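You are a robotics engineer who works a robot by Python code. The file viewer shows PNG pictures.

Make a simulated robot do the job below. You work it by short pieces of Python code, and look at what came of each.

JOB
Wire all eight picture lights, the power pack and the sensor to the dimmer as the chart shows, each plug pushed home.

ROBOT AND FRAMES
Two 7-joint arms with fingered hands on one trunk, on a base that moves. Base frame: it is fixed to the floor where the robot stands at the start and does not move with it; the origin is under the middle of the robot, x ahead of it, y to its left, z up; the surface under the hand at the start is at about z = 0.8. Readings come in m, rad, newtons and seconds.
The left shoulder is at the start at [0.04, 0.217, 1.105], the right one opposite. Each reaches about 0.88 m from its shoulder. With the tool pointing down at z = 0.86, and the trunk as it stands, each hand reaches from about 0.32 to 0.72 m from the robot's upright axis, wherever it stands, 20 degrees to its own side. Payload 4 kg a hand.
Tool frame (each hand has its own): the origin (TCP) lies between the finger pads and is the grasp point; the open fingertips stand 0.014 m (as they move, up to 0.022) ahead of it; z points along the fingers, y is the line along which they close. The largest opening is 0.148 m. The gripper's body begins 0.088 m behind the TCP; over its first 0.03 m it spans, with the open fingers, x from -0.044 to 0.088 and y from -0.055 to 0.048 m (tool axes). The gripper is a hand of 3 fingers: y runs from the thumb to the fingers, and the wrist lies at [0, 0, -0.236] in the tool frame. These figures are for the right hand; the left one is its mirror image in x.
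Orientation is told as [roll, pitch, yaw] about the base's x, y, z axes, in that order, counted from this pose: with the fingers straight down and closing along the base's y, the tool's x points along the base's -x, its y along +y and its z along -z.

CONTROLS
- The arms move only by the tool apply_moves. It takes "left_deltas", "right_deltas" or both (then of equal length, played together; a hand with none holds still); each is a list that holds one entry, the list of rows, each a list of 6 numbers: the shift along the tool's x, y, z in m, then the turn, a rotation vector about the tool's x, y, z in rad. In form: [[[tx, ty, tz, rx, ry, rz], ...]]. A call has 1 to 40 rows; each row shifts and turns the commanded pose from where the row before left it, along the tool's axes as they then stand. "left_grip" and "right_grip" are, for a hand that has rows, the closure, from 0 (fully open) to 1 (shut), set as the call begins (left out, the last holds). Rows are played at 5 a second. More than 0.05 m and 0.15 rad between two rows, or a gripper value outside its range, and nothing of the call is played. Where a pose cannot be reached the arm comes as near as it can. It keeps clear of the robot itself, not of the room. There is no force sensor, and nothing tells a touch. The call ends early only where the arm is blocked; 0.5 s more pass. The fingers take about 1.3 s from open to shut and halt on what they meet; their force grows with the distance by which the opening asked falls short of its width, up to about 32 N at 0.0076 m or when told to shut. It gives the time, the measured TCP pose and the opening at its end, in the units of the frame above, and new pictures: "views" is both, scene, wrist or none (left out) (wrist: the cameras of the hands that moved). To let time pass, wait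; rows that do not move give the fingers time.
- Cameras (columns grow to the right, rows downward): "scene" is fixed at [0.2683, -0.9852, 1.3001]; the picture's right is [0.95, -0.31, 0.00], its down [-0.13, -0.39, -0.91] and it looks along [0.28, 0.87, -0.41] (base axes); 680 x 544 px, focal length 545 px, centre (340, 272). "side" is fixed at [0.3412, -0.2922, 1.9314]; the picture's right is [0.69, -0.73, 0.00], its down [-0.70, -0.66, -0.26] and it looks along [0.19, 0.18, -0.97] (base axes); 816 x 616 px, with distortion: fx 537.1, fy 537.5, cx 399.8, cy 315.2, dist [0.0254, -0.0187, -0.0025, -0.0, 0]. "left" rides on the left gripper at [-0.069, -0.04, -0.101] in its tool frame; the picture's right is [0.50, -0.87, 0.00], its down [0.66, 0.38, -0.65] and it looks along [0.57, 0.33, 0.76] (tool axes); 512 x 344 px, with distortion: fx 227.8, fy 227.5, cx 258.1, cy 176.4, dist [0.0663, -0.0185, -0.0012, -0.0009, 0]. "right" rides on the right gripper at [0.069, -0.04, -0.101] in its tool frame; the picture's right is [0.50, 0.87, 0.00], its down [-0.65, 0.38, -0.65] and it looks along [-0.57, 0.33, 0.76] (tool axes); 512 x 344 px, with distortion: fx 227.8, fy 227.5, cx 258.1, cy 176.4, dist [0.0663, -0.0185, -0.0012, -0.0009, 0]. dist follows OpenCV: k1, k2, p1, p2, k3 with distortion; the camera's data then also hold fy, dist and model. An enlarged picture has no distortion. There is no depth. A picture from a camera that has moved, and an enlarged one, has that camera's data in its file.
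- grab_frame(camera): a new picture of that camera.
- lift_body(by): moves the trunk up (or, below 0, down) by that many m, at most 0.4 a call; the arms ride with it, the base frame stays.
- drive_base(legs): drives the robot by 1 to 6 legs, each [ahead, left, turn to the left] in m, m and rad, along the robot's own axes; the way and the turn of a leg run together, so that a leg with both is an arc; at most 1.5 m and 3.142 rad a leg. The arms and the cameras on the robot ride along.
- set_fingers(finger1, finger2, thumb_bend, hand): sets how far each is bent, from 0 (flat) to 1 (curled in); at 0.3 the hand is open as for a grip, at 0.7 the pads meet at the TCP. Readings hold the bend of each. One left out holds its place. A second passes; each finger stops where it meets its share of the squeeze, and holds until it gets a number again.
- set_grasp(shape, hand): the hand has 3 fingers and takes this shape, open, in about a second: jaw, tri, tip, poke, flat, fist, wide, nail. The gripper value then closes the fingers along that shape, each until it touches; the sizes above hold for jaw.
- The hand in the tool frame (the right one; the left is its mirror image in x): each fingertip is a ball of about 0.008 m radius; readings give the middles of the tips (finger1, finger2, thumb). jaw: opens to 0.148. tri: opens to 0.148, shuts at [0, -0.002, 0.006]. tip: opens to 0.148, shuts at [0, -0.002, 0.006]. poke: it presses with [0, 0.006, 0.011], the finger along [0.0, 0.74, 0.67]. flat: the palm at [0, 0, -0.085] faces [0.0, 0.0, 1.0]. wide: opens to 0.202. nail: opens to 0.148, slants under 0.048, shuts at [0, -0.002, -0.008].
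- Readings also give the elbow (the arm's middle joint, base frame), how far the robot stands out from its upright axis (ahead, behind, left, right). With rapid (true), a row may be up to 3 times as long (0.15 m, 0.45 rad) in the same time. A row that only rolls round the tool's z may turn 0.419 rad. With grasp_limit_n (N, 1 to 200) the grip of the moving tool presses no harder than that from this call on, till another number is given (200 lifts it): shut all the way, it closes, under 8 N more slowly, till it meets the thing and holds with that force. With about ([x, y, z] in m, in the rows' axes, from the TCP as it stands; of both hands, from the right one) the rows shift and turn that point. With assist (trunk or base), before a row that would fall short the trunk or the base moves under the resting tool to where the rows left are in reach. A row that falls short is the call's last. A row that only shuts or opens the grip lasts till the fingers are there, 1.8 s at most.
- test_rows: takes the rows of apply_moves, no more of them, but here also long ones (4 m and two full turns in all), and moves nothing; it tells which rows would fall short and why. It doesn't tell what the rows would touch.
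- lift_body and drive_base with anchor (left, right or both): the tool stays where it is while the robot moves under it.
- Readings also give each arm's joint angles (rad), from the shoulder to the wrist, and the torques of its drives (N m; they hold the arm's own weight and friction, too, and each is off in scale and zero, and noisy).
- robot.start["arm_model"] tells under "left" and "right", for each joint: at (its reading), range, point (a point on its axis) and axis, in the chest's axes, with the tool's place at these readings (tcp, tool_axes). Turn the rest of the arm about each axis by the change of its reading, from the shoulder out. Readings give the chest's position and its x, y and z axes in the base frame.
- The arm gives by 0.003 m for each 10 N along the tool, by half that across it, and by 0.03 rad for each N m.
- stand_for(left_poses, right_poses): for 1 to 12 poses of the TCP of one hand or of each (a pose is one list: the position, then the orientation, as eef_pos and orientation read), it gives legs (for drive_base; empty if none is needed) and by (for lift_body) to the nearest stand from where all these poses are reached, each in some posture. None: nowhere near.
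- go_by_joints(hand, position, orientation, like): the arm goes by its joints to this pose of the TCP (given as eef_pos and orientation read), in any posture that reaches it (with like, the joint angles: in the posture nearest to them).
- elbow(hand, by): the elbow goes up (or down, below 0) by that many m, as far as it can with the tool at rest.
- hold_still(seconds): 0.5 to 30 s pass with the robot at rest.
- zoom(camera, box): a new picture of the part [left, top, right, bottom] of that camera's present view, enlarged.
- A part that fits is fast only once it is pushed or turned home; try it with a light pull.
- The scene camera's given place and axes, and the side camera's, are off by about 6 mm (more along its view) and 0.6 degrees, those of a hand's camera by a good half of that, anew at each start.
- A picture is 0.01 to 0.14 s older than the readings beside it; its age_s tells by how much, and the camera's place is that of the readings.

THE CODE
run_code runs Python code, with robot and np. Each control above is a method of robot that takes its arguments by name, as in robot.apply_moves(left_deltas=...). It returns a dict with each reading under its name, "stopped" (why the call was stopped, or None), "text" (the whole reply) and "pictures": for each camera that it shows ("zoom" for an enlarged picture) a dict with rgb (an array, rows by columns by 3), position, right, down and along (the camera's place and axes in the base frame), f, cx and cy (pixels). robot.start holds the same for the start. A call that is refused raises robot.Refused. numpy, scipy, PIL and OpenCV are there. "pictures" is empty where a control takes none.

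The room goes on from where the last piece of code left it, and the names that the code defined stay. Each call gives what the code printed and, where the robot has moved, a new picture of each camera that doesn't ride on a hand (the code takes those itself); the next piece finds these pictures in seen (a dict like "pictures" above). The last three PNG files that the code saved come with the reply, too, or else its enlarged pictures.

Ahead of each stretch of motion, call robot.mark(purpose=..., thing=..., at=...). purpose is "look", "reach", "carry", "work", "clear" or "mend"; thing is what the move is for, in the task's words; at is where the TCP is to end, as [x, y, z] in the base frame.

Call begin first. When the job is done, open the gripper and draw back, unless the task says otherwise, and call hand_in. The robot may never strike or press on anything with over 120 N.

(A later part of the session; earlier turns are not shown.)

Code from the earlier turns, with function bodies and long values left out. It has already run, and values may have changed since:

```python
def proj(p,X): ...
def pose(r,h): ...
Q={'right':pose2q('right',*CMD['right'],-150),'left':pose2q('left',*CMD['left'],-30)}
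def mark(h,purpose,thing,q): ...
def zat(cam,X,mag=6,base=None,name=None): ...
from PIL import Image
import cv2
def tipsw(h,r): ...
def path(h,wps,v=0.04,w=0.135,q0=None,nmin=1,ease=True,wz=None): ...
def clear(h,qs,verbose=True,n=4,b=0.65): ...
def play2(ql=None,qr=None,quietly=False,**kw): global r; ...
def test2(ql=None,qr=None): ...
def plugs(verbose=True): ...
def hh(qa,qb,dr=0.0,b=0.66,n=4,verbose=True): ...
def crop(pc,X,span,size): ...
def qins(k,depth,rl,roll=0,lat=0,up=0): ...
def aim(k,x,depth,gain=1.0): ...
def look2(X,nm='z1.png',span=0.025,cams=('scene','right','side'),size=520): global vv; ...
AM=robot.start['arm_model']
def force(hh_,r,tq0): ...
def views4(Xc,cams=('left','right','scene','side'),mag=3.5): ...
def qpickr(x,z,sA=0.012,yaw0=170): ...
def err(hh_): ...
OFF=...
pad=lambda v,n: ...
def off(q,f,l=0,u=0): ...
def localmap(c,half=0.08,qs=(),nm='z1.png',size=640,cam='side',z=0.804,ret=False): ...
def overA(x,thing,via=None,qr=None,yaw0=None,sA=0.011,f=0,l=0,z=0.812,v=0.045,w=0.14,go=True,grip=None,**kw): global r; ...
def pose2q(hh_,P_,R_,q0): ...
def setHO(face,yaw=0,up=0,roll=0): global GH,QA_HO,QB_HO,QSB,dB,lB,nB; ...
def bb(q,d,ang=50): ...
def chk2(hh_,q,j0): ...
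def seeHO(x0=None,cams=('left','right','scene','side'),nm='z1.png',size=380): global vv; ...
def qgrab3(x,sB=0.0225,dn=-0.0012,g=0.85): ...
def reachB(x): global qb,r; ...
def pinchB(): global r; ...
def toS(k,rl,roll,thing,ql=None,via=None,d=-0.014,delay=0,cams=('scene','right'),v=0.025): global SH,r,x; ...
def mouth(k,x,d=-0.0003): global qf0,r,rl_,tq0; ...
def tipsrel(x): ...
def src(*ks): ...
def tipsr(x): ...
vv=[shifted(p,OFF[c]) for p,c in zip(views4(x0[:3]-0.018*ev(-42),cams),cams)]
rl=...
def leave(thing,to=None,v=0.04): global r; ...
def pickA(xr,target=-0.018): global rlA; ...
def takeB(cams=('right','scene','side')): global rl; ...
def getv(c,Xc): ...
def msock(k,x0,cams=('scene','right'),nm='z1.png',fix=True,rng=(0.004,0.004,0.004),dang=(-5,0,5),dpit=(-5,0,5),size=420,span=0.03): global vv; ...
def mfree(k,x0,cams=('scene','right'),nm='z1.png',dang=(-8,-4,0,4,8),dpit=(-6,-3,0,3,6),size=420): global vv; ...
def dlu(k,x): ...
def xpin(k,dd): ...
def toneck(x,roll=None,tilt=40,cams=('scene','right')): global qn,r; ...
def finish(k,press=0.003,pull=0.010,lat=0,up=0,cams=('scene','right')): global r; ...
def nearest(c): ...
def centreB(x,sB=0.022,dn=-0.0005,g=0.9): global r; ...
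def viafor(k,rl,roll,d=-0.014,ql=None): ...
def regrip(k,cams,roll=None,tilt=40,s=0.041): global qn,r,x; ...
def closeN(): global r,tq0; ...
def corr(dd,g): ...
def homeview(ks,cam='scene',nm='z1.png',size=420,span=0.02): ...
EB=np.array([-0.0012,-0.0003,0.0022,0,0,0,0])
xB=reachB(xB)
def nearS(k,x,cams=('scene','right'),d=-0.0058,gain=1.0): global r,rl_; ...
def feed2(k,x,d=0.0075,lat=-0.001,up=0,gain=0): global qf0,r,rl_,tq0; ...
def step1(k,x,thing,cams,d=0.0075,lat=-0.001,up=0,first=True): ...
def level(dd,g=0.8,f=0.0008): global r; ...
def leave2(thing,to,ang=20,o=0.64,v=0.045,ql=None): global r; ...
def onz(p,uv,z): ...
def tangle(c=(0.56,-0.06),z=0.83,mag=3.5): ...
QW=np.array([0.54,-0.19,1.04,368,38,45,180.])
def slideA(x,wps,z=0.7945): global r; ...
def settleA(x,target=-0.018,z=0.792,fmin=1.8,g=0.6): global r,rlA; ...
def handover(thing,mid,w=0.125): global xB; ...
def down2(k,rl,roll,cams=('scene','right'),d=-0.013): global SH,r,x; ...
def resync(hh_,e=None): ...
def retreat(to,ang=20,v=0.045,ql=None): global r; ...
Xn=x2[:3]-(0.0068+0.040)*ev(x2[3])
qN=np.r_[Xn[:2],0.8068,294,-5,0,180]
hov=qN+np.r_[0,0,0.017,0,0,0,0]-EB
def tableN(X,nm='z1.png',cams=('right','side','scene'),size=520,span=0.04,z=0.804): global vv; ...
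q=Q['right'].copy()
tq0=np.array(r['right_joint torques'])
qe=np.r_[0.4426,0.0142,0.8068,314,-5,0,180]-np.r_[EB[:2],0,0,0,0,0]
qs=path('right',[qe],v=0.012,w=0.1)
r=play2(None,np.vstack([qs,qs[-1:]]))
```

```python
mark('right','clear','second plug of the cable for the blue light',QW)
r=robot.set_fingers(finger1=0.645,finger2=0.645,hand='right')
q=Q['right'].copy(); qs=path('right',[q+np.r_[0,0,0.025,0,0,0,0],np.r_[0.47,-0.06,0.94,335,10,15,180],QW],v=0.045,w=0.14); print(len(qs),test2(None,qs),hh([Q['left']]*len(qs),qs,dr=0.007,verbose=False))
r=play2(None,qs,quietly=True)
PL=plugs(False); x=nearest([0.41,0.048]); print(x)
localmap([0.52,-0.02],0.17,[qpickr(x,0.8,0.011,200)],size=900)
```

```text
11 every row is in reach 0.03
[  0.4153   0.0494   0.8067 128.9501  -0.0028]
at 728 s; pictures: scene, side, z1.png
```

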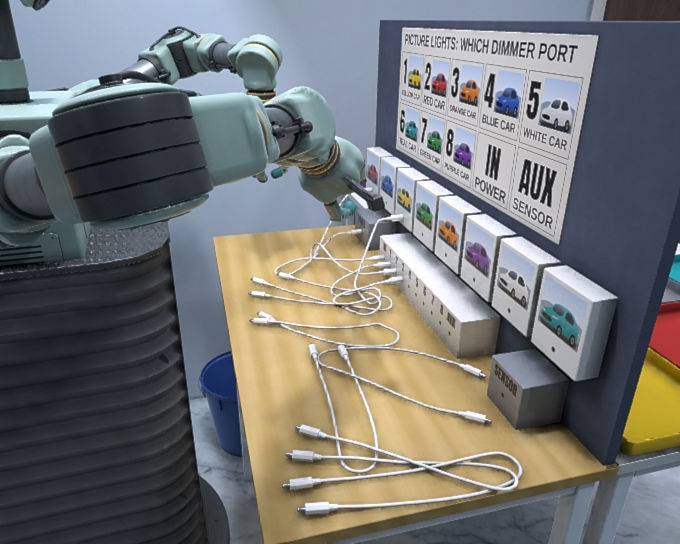

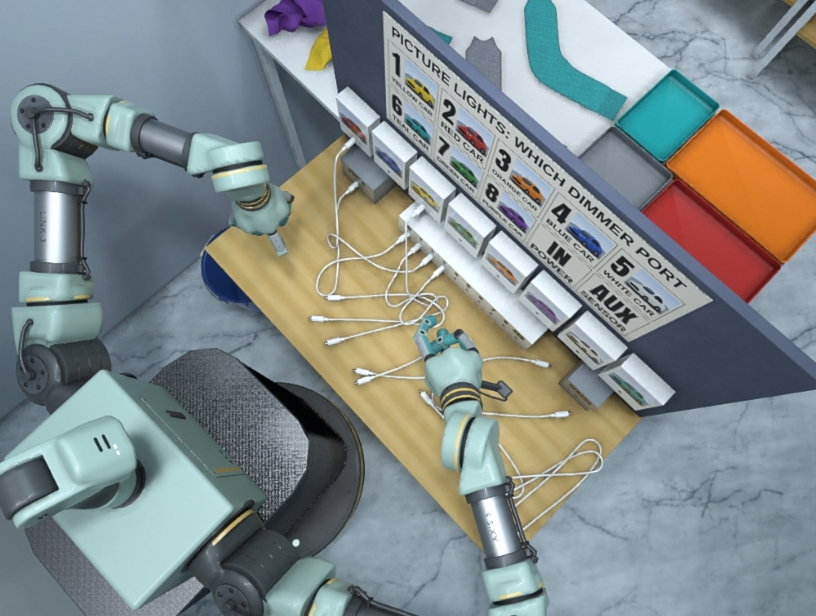

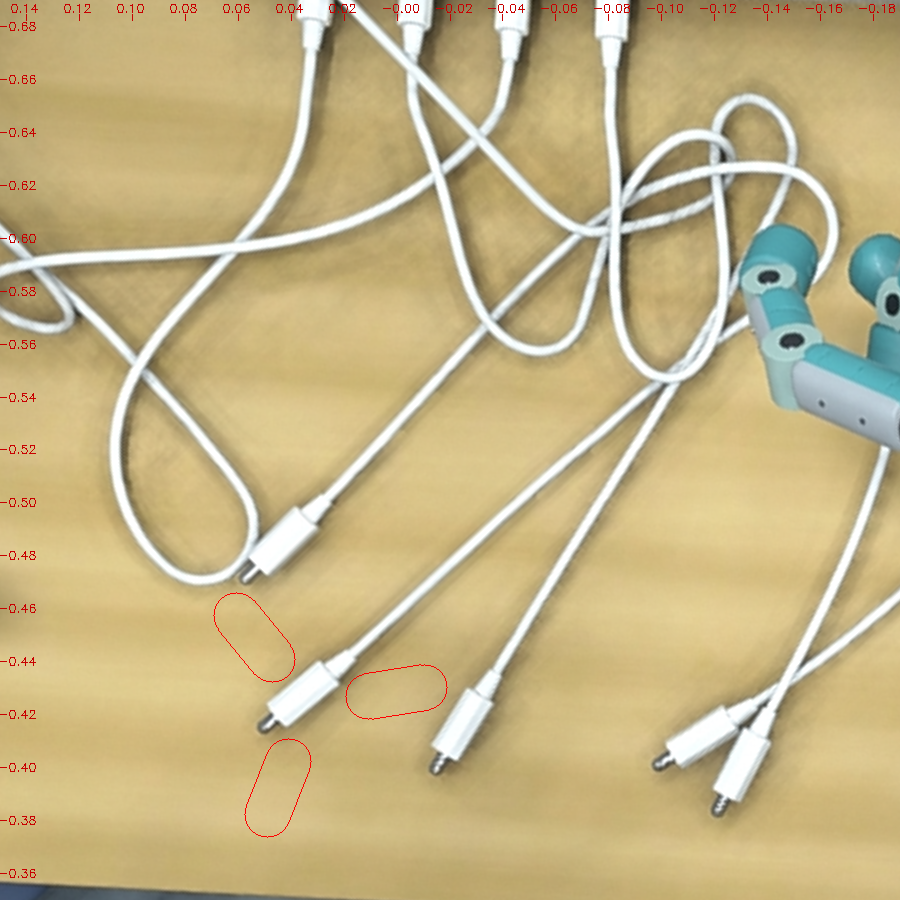

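```python
thing='plug for port 4 (blue light)'
xr=overA(x,thing,yaw0=200)
if xr is not None: print(pickA(xr))
```

```text
6 clear 0.03 every row is in reach
seen [  0.4174   0.0524   0.8067 129.5474  -0.018 ] shift [ 0.002   0.003  -0.      0.5973 -0.0151]
z 0.792 F [-0.  -0.6 -1.7] tcp z 0.8012
z 0.791 F [-1.2 -0.6 -3. ] tcp z 0.8002
ball in tool [-16.4  -3.6  -6.4] [-1.     0.006  0.005]
ball in tool [-18.9  -3.4  -7.5]
734.2 [[-0.0131, 0.0088, -0.0081], [0.0137, 0.0073, -0.008], [-0.0007, -0.0174, -0.0084]]
held: score 32 ball [-14.7  -1.1  -5.7] yaw 8.9 pitch -1.6 [[-0.012, 0.0069, -0.0069], [0.0126, 0.0068, -0.0088], [-0.0005, -0.0164, -0.008]]
True
at 735 s; pictures: scene, side, z2.png, z1.png
```

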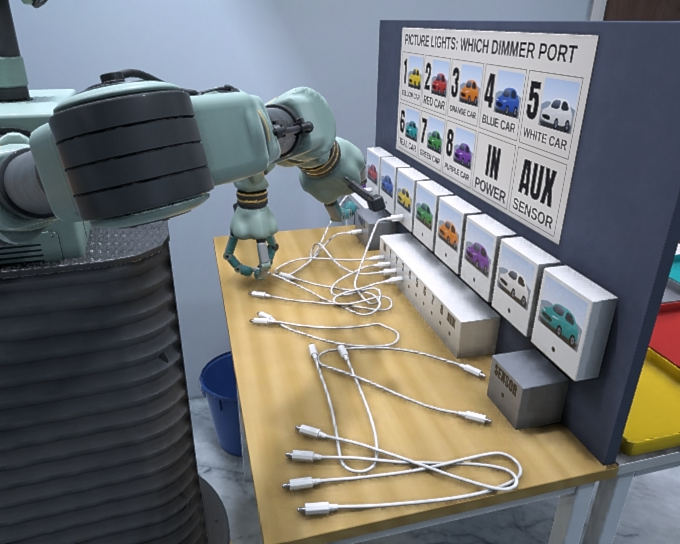

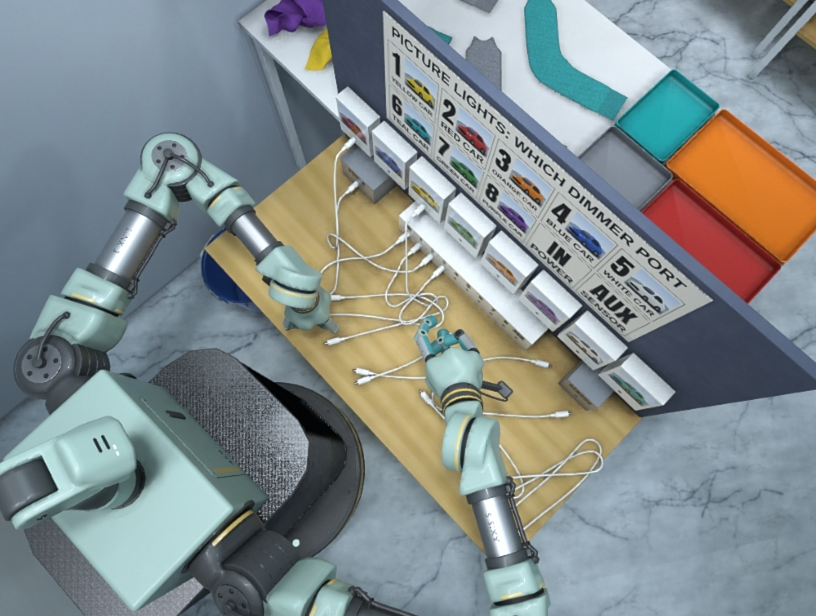

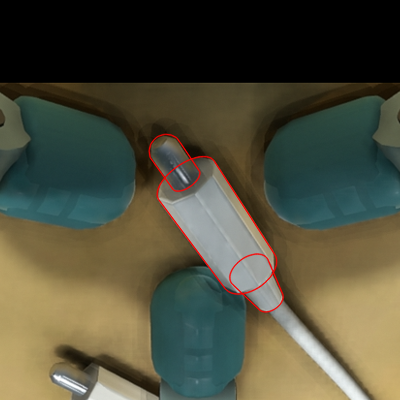

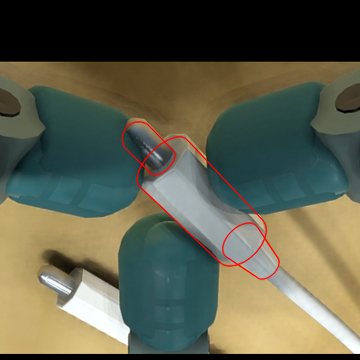

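```python
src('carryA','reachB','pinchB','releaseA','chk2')
setHO((0.595,-0.01,0.98),18)
print(handover(thing,mid=np.r_[0.50,0.0,0.925,175,-15,0,0]))
```

```text
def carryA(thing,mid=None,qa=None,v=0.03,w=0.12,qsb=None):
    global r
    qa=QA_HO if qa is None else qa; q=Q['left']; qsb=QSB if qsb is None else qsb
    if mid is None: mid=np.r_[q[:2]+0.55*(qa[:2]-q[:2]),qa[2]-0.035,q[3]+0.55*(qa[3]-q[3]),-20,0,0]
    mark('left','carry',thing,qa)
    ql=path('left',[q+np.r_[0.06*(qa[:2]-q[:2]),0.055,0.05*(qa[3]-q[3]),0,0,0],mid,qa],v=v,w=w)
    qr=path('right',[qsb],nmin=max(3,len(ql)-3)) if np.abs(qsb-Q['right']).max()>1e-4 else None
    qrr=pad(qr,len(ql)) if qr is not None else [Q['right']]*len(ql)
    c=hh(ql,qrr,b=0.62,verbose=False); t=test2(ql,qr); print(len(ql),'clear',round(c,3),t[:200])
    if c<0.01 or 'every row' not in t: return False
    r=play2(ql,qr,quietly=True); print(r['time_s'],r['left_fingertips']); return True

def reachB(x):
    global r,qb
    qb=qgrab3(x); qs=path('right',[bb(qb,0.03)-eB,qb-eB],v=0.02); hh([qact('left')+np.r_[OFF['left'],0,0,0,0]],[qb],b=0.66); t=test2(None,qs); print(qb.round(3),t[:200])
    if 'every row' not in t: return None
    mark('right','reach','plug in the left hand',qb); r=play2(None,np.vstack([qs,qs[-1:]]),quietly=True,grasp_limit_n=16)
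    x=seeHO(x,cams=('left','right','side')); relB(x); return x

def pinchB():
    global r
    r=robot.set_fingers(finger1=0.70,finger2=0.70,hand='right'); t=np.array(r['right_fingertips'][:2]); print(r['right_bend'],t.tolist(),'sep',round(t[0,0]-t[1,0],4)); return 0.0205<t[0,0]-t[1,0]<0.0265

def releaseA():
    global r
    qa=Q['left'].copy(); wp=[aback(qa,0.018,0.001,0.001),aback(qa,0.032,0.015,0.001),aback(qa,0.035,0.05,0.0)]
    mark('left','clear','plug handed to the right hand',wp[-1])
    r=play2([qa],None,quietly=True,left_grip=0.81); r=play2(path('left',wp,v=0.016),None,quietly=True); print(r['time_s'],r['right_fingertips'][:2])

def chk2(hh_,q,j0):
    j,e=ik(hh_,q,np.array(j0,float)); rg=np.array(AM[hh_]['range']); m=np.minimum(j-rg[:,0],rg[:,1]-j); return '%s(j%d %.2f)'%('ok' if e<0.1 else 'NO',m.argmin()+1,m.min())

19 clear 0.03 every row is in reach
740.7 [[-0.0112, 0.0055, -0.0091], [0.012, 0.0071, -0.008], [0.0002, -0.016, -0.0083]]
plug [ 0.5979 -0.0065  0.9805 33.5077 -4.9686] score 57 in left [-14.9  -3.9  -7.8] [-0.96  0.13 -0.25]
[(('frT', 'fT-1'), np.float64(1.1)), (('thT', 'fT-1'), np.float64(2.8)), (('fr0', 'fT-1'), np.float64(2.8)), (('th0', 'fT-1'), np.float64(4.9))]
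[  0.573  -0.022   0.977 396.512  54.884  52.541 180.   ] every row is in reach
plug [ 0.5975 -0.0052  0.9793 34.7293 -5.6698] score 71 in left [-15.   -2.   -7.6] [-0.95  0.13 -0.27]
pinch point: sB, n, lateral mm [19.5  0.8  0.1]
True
at 742 s; pictures: scene, side, z2.png, z1.png
```

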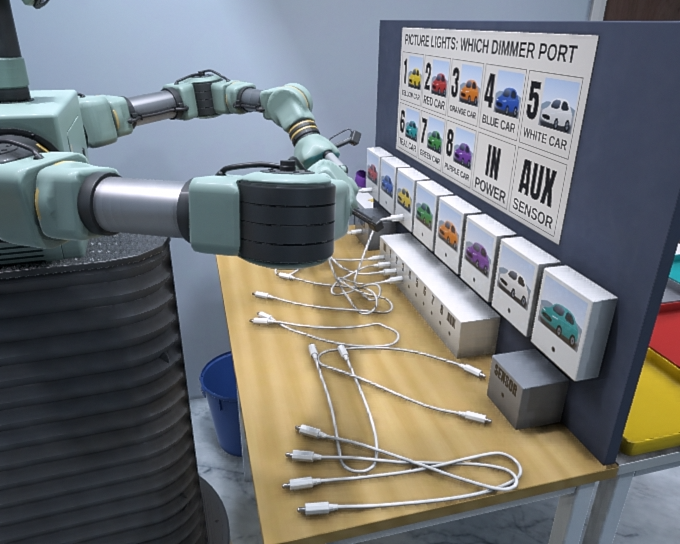

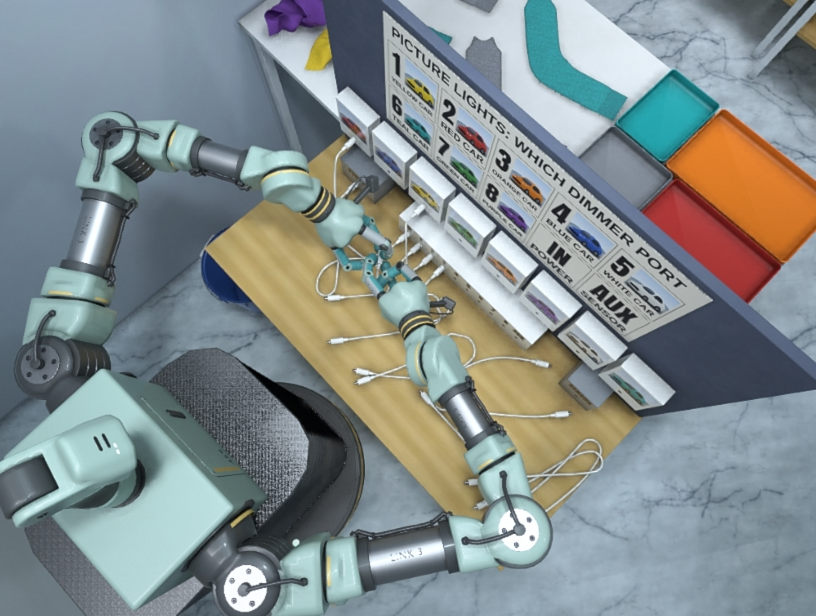

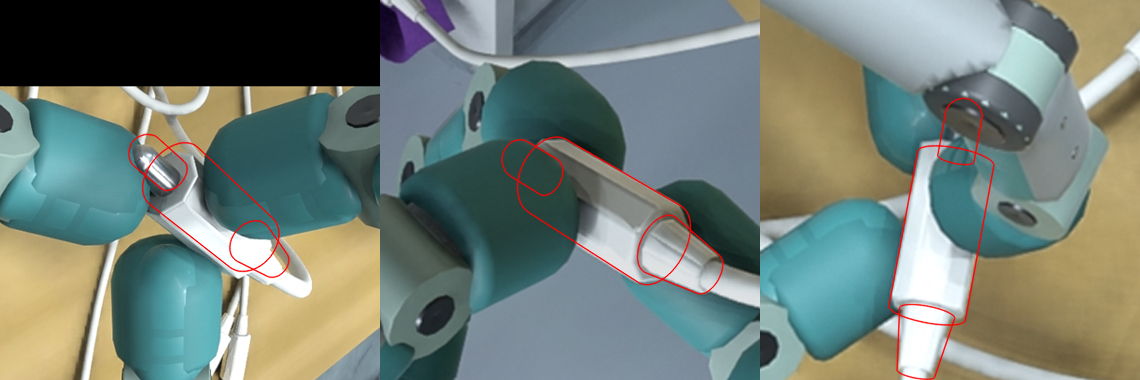

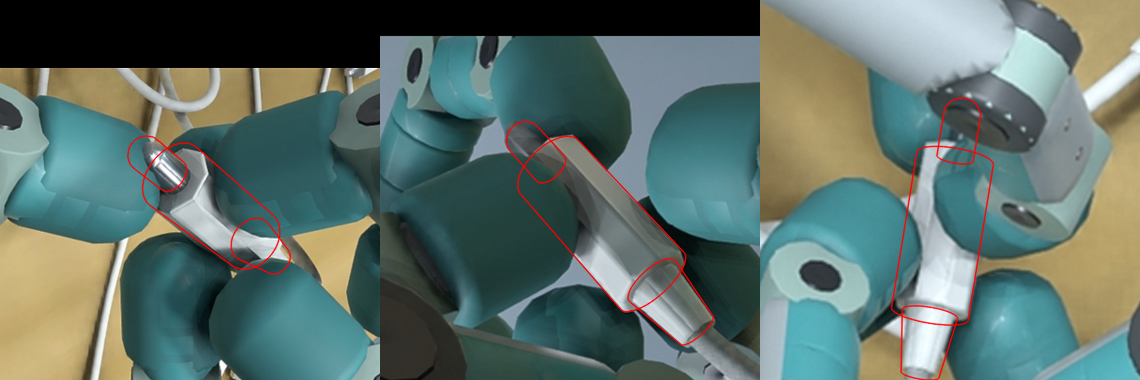

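```python
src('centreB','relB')
y=centreB(xB); print(y)
```

```text
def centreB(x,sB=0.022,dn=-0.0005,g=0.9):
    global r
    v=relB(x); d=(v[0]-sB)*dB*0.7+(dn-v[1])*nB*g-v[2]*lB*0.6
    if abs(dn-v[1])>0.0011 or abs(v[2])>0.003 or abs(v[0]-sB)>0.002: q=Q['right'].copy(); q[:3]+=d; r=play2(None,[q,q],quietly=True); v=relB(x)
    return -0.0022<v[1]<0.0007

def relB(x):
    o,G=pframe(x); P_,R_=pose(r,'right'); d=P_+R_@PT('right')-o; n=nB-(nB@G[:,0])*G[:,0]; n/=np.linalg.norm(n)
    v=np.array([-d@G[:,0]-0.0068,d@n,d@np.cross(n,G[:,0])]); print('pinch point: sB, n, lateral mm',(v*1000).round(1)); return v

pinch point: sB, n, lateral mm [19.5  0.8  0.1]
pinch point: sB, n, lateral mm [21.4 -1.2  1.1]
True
at 743 s; pictures: scene, side
```

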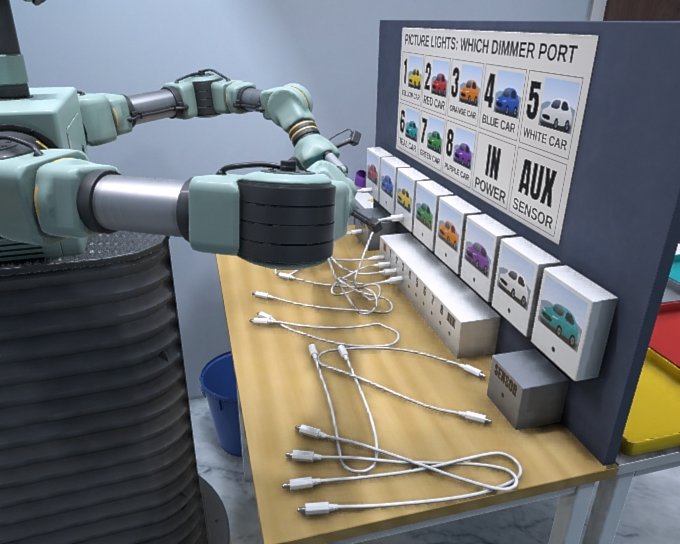

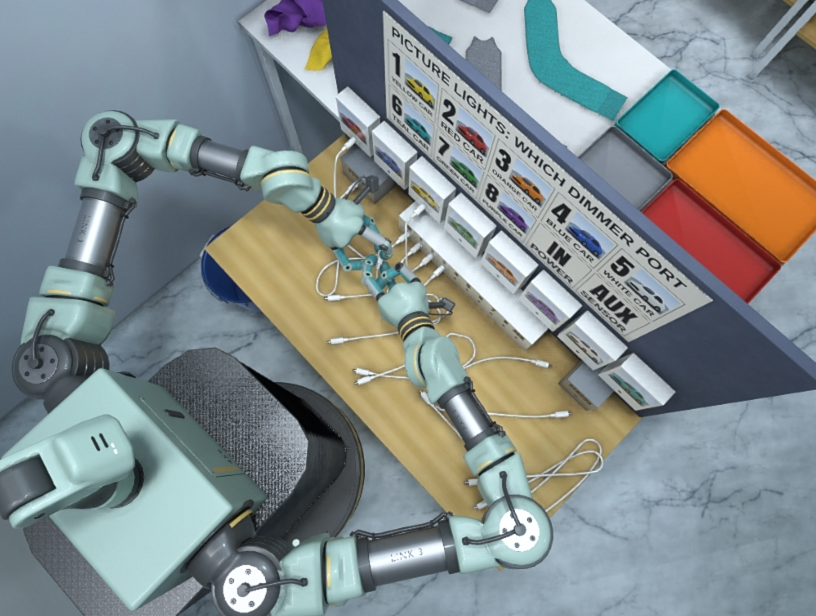

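```python
if takeB(cams=('right','left','side')):
    k='4'; roll=16; print(qins(k,-0.014,rl,roll).round(3))
    p=zat('scene',np.array([0.6,-0.1,0.86]),3.5); Image.fromarray(cv2.resize(p['rgb'],None,fx=1.4,fy=1.4,interpolation=cv2.INTER_CUBIC)).save('z2.png')
```

```text
[0.67, 0.65, 1.0] [[0.0099, 0.0047, 0.0074], [-0.0142, 0.0057, 0.0088]] sep 0.0241
747.6 [[0.009, 0.0011, 0.0079], [-0.0144, 0.0067, 0.0089]]
score 73 43 in pinch [ -6.6 -15.9  27.3] [-0.17  -0.687  0.707] tilt 45.8
s 20.8 n -1.0
[  0.646  -0.121   0.829 346.822  42.996  16.    180.   ]
at 748 s; pictures: scene, side, z1.png, z2.png
```

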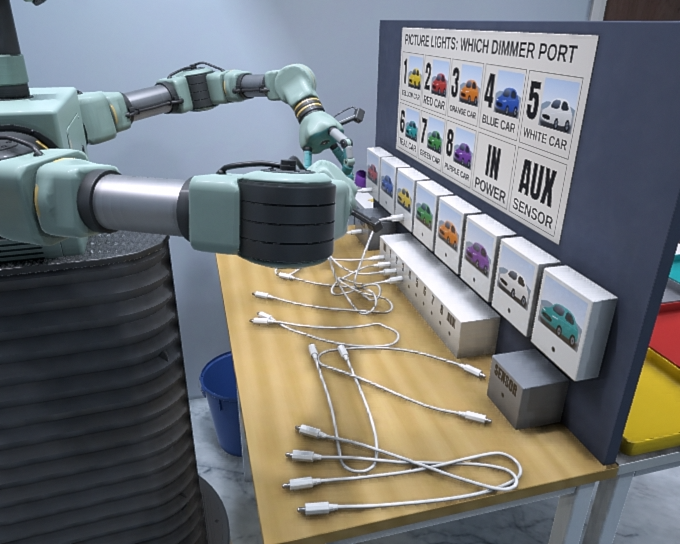

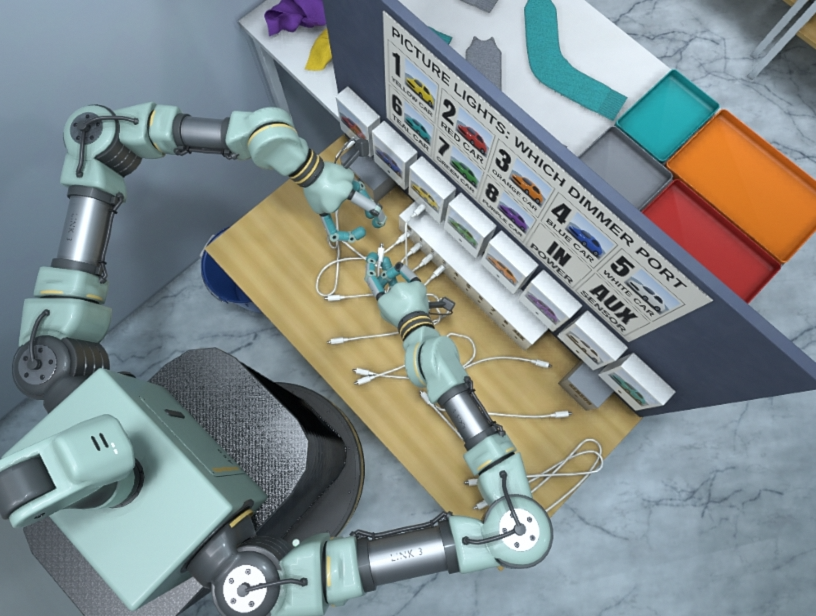

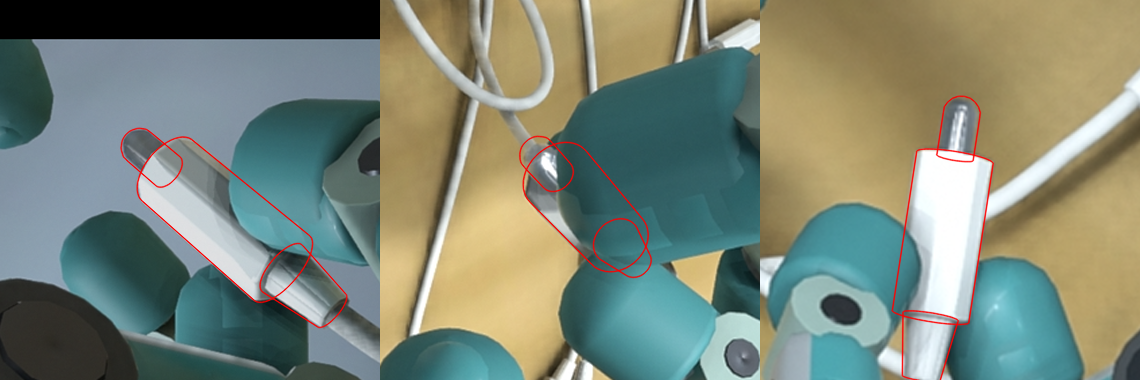

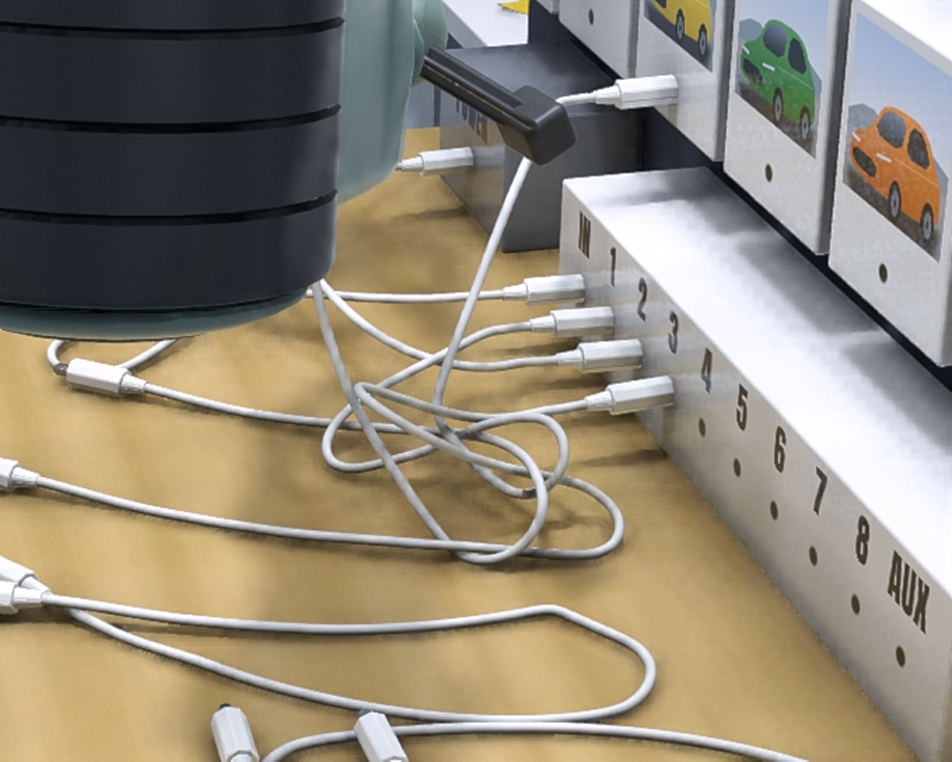

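```python
def hoverS(k,rl,roll,thing,ql=None,d=-0.013,up=0.042,back=0.008,v=0.027):
    global r
    q=Q['right']; pre=qins(k,d,rl,roll)-EB; hov=off(pre,-back,-0.004,up)
    base=np.r_[0.45*q[:2]+0.55*hov[:2]-[0.012,0],0.5*(q[2]+hov[2])+0.012,0.5*(q[3:]+hov[3:])]
    for dy,dt,dr in ((0,0,0),(0,-8,0),(6,-8,-6),(8,-14,-10),(12,-18,-14),(0,-18,-14),(15,-22,-18),(0,8,0),(0,0,12)):
        qr=path('right',[base+np.r_[0,0,0,dy,dt,dr,0],hov],v=v,w=0.1); t=test2(ql,np.vstack([qr,[pre,off(pre,0.022)]]))
        if 'every row' in t: break
        print((dy,dt,dr),t[:110])
    else: return False
    n=max(len(qr),0 if ql is None else len(ql)); c=hh(pad(ql,n)[2:] if ql is not None else [Q['left']]*n,pad(qr,n)[2:] if ql is not None else qr,dr=0.006,b=0.67,verbose=False); cw=clear('right',qr,n=2); print(len(qr),'hands',round(c,3))
    if c<0.008 or cw<0.003: return False
    mark('right','carry',thing,pre); r=play2(ql,qr,quietly=True); print(r['time_s'],r['right_fingertips'][:2]); return True
def zs(X,mag=4,nm='z2.png',cam='scene'):
    p=zat(cam,np.array(X,float),mag); Image.fromarray(cv2.resize(p['rgb'],None,fx=1.3,fy=1.3,interpolation=cv2.INTER_CUBIC)).save(nm)
ql=path('left',[np.r_[0.47,0.16,0.98,190,0,0,0]],v=0.035,w=0.13)
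print(hoverS(k,rl,roll,thing,ql=ql)); zs([0.63,-0.12,0.85],4.5)
```

```text
(0, 0, 0) right hand would fall short: row 8 (row 8: joint 5 at its end (1 is at the shoulder); short by 0.007 m and 0.0
clear [('f20', 'dimmer', 49), ('f10', 'table', 55)]
11 hands 0.03
751.6 [[0.008, 0.0013, 0.0075], [-0.0144, 0.0067, 0.0089]]
True
at 752 s; pictures: scene, side, z2.png
```

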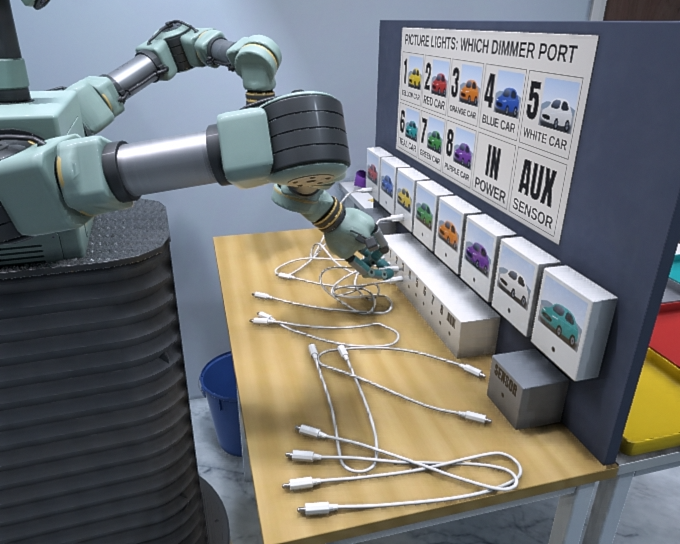

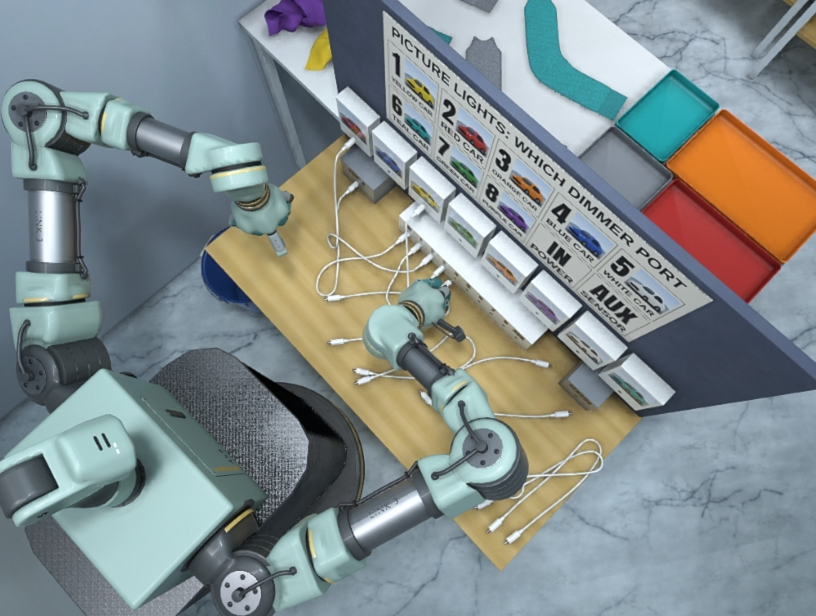

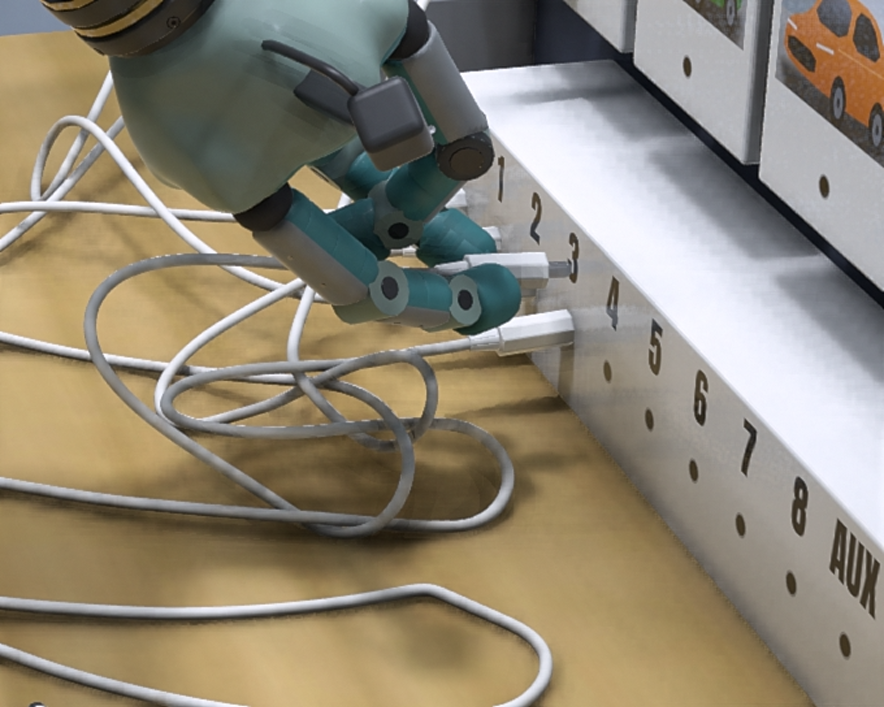

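```python
CAMS=('scene','right'); x=down2(k,rl,roll,cams=CAMS); zs([0.63,-0.12,0.84],4.5)
```

```text
[[0.008, 0.0013, 0.0075], [-0.0144, 0.0067, 0.0089]]
scene shift [ 0.2 -0.1 -0.2] ; right shift [ 0.9 -0.1  0.6] ; ball (depth,left,up) [-12.5  -0.2  -0.6] yaw err 3.1 pitch 5.8
at 753 s; pictures: scene, side, z1.png, z2.png
```

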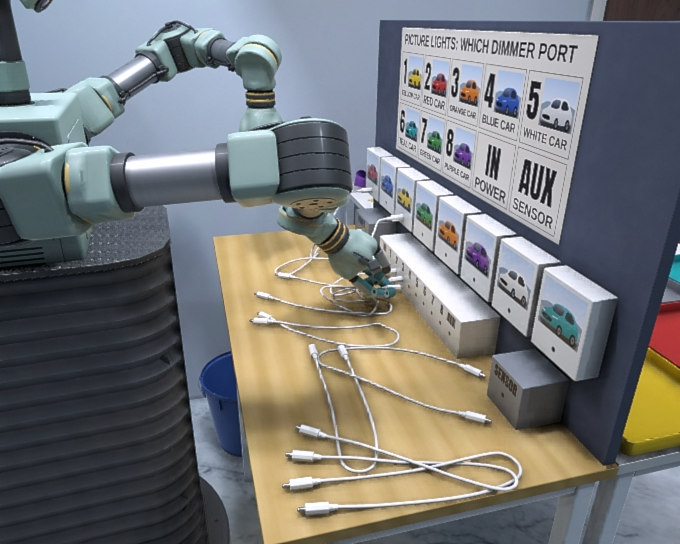

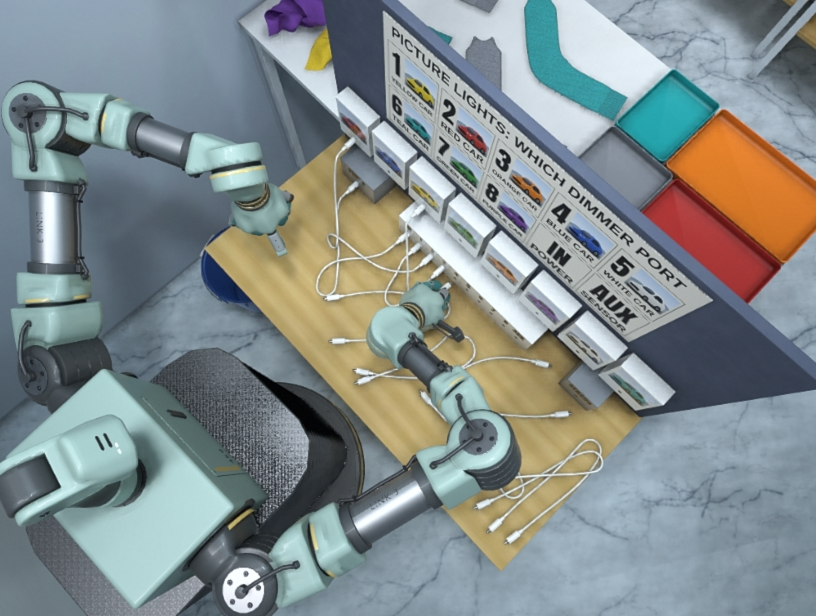

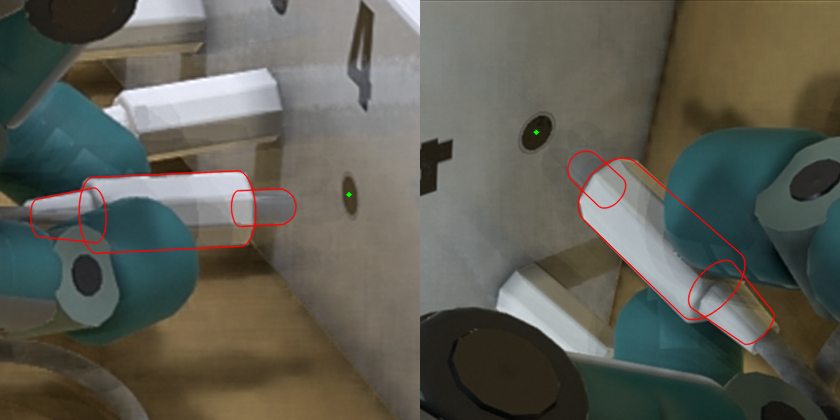

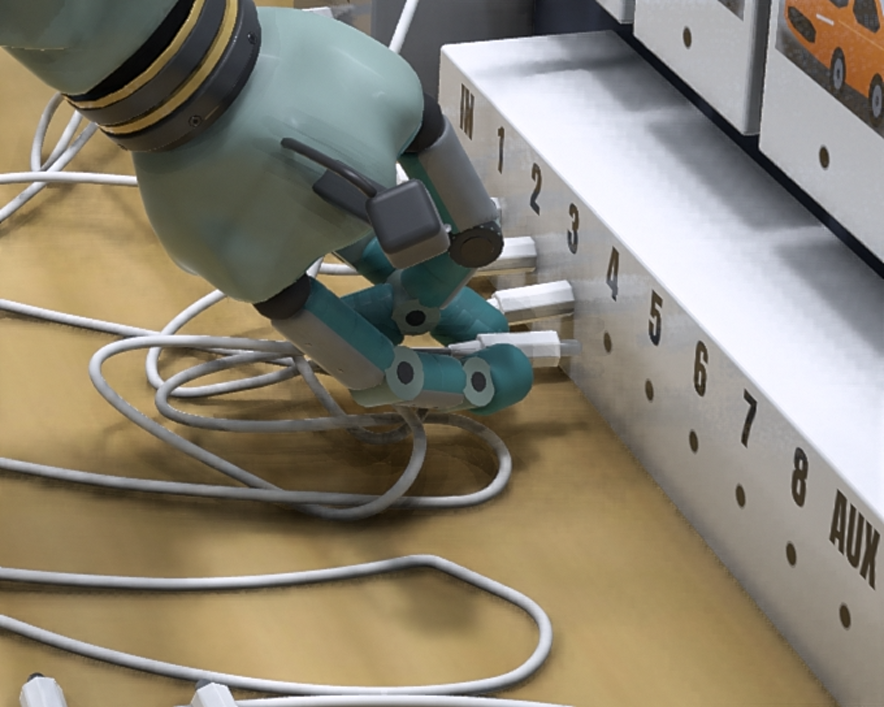

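```python
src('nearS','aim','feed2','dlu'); print(r['right_joint angles'],np.array(AM['right']['range']).round(2).tolist())
qa=aim(k,x,-0.0065); print(qa)
for g in (1,0.7):
    qa=aim(k,x,-0.0065,gain=g)[0] if 'gain' in aim.__code__.co_varnames else None
    print(g,qa.round(3),test2(None,[qa,off(qa,0.009)])[:200],chk2('right',qa,r['right_joint angles']))
```

```text
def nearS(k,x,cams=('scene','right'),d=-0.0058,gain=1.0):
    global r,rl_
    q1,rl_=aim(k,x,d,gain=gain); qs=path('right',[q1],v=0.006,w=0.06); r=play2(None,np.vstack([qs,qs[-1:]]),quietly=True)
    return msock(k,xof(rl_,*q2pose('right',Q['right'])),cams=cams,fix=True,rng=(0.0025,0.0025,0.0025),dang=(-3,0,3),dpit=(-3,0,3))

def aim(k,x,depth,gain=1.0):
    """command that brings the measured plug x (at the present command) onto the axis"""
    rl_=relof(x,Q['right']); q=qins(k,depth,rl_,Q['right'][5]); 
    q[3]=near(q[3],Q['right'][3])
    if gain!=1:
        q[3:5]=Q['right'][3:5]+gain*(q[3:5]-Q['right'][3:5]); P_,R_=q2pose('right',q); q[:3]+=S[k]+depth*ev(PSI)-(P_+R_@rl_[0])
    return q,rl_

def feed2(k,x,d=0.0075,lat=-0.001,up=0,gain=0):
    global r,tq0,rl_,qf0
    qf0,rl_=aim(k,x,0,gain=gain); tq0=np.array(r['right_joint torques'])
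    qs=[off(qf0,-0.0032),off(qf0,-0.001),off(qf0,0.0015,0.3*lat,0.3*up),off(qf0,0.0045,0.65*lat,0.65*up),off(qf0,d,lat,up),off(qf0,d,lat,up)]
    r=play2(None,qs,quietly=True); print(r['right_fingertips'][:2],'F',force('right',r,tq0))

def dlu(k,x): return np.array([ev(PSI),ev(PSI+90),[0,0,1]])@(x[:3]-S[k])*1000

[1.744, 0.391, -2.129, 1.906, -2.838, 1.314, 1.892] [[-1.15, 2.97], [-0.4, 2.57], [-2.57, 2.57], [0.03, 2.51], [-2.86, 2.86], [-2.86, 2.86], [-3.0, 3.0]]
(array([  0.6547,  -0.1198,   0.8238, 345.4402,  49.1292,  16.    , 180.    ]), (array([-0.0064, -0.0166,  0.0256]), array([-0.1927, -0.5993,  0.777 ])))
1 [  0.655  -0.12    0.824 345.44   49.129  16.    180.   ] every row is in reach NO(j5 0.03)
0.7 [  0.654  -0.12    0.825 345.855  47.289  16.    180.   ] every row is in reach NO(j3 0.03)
at 753 s; pictures: scene, side
```

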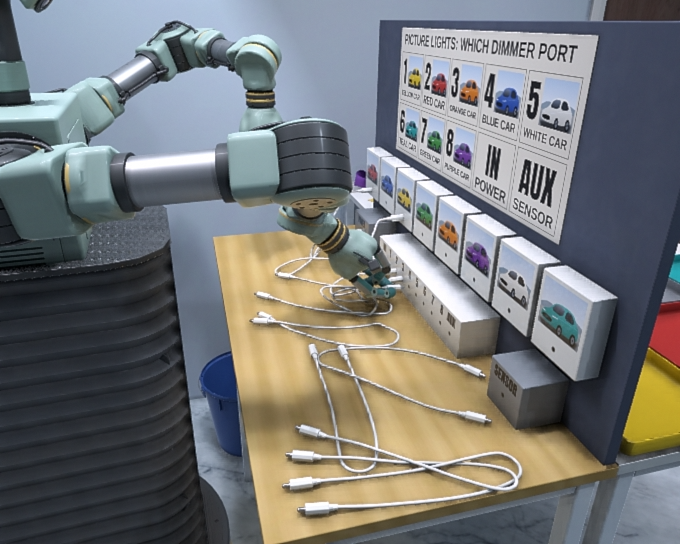

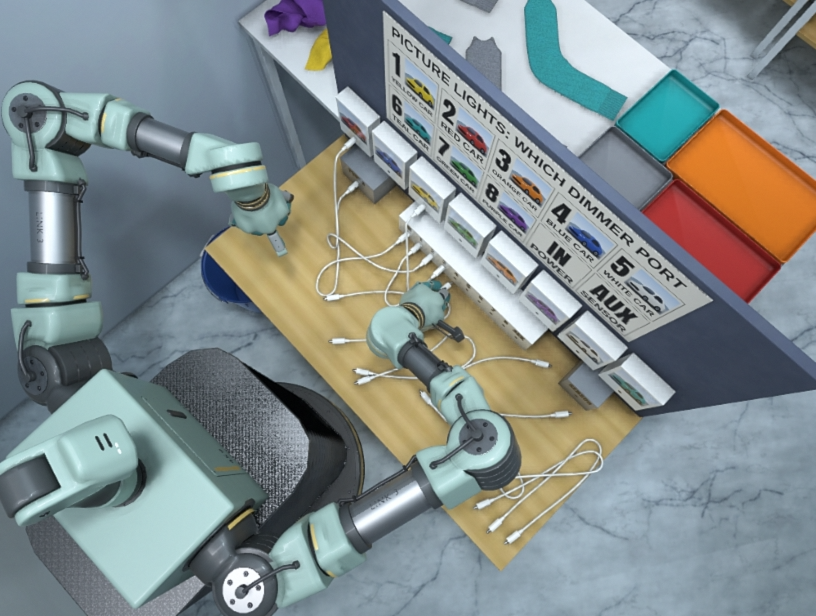

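```python
mark('right','work',thing,aim(k,x,0.002)[0])
x=nearS(k,x,cams=CAMS,d=-0.0065,gain=0.6); print(r['right_joint angles'],(err('right')[:3]*1000).round(1),r['text'][:150])
```

```text
scene shift [ 0.2 -0.1 -0.2] ; right shift [ 1.  -0.7  0.1] ; ball (depth,left,up) [-5.9 -0.8 -0.8] yaw err -1.1 pitch 2.1
[1.859, 0.244, -2.375, 1.895, -2.873, 1.229, 2.201] [ 1.5 -3.3  3.1] time_s: 754.0
left_eef_pos: [0.4771, 0.1627, 0.987]
left_orientation: [-0.004, -0.002, 1.743]
left_finger_gap: 0.0285
left_shape: nail
left_bend: [0.6
at 754 s; pictures: scene, side, z1.png
```

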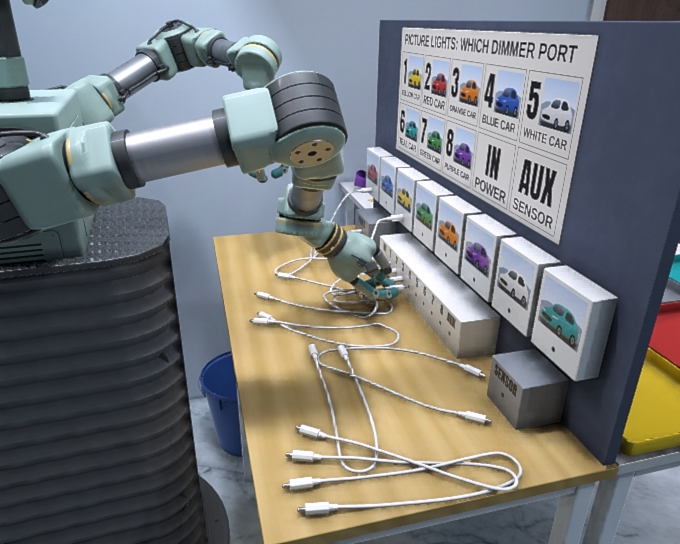

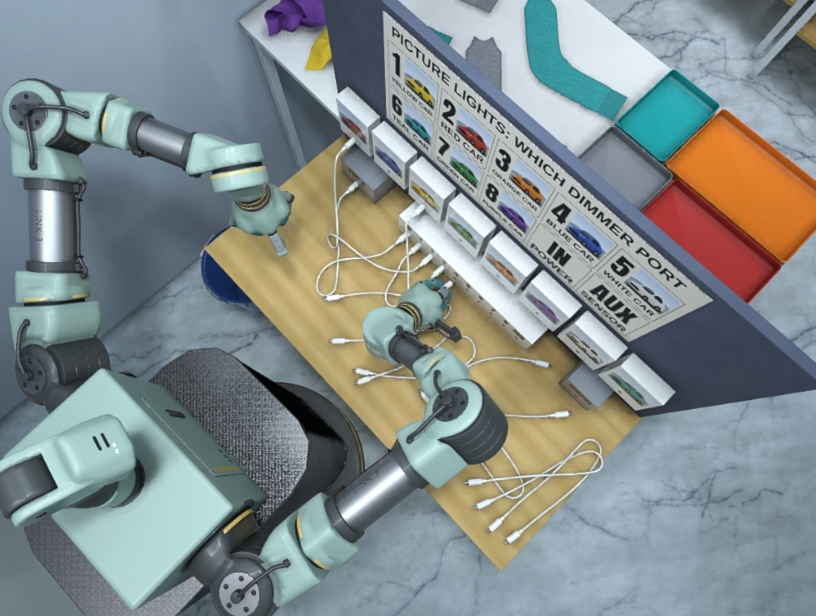

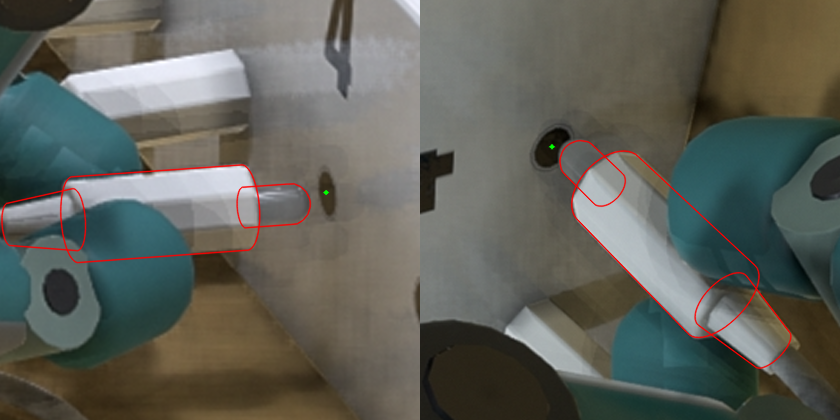

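```python
qa=aim(k,x,0,gain=0)[0]; t=test2(None,[off(qa,-0.003),off(qa,0.0075,-0.001)]); print(t[:150])
if 'every row' in t: x,dd=step1(k,x,thing,CAMS,first=False); print(r['right_joint angles'],(err('right')[:3]*1000).round(1))
```

```text
every row is in reach
[[0.0067, 0.0009, 0.0059], [-0.0137, 0.0103, 0.0101]] F [ 4.4 -0.8 -0.4]
depth 2.1 mm (home 6.8) yaw err -1.3 pitch -1.3
[1.848, 0.25, -2.363, 1.845, -2.841, 1.187, 2.169] [-0.7 -1.2  3.2]
at 755 s; pictures: scene, side, z2.png, z1.png
```

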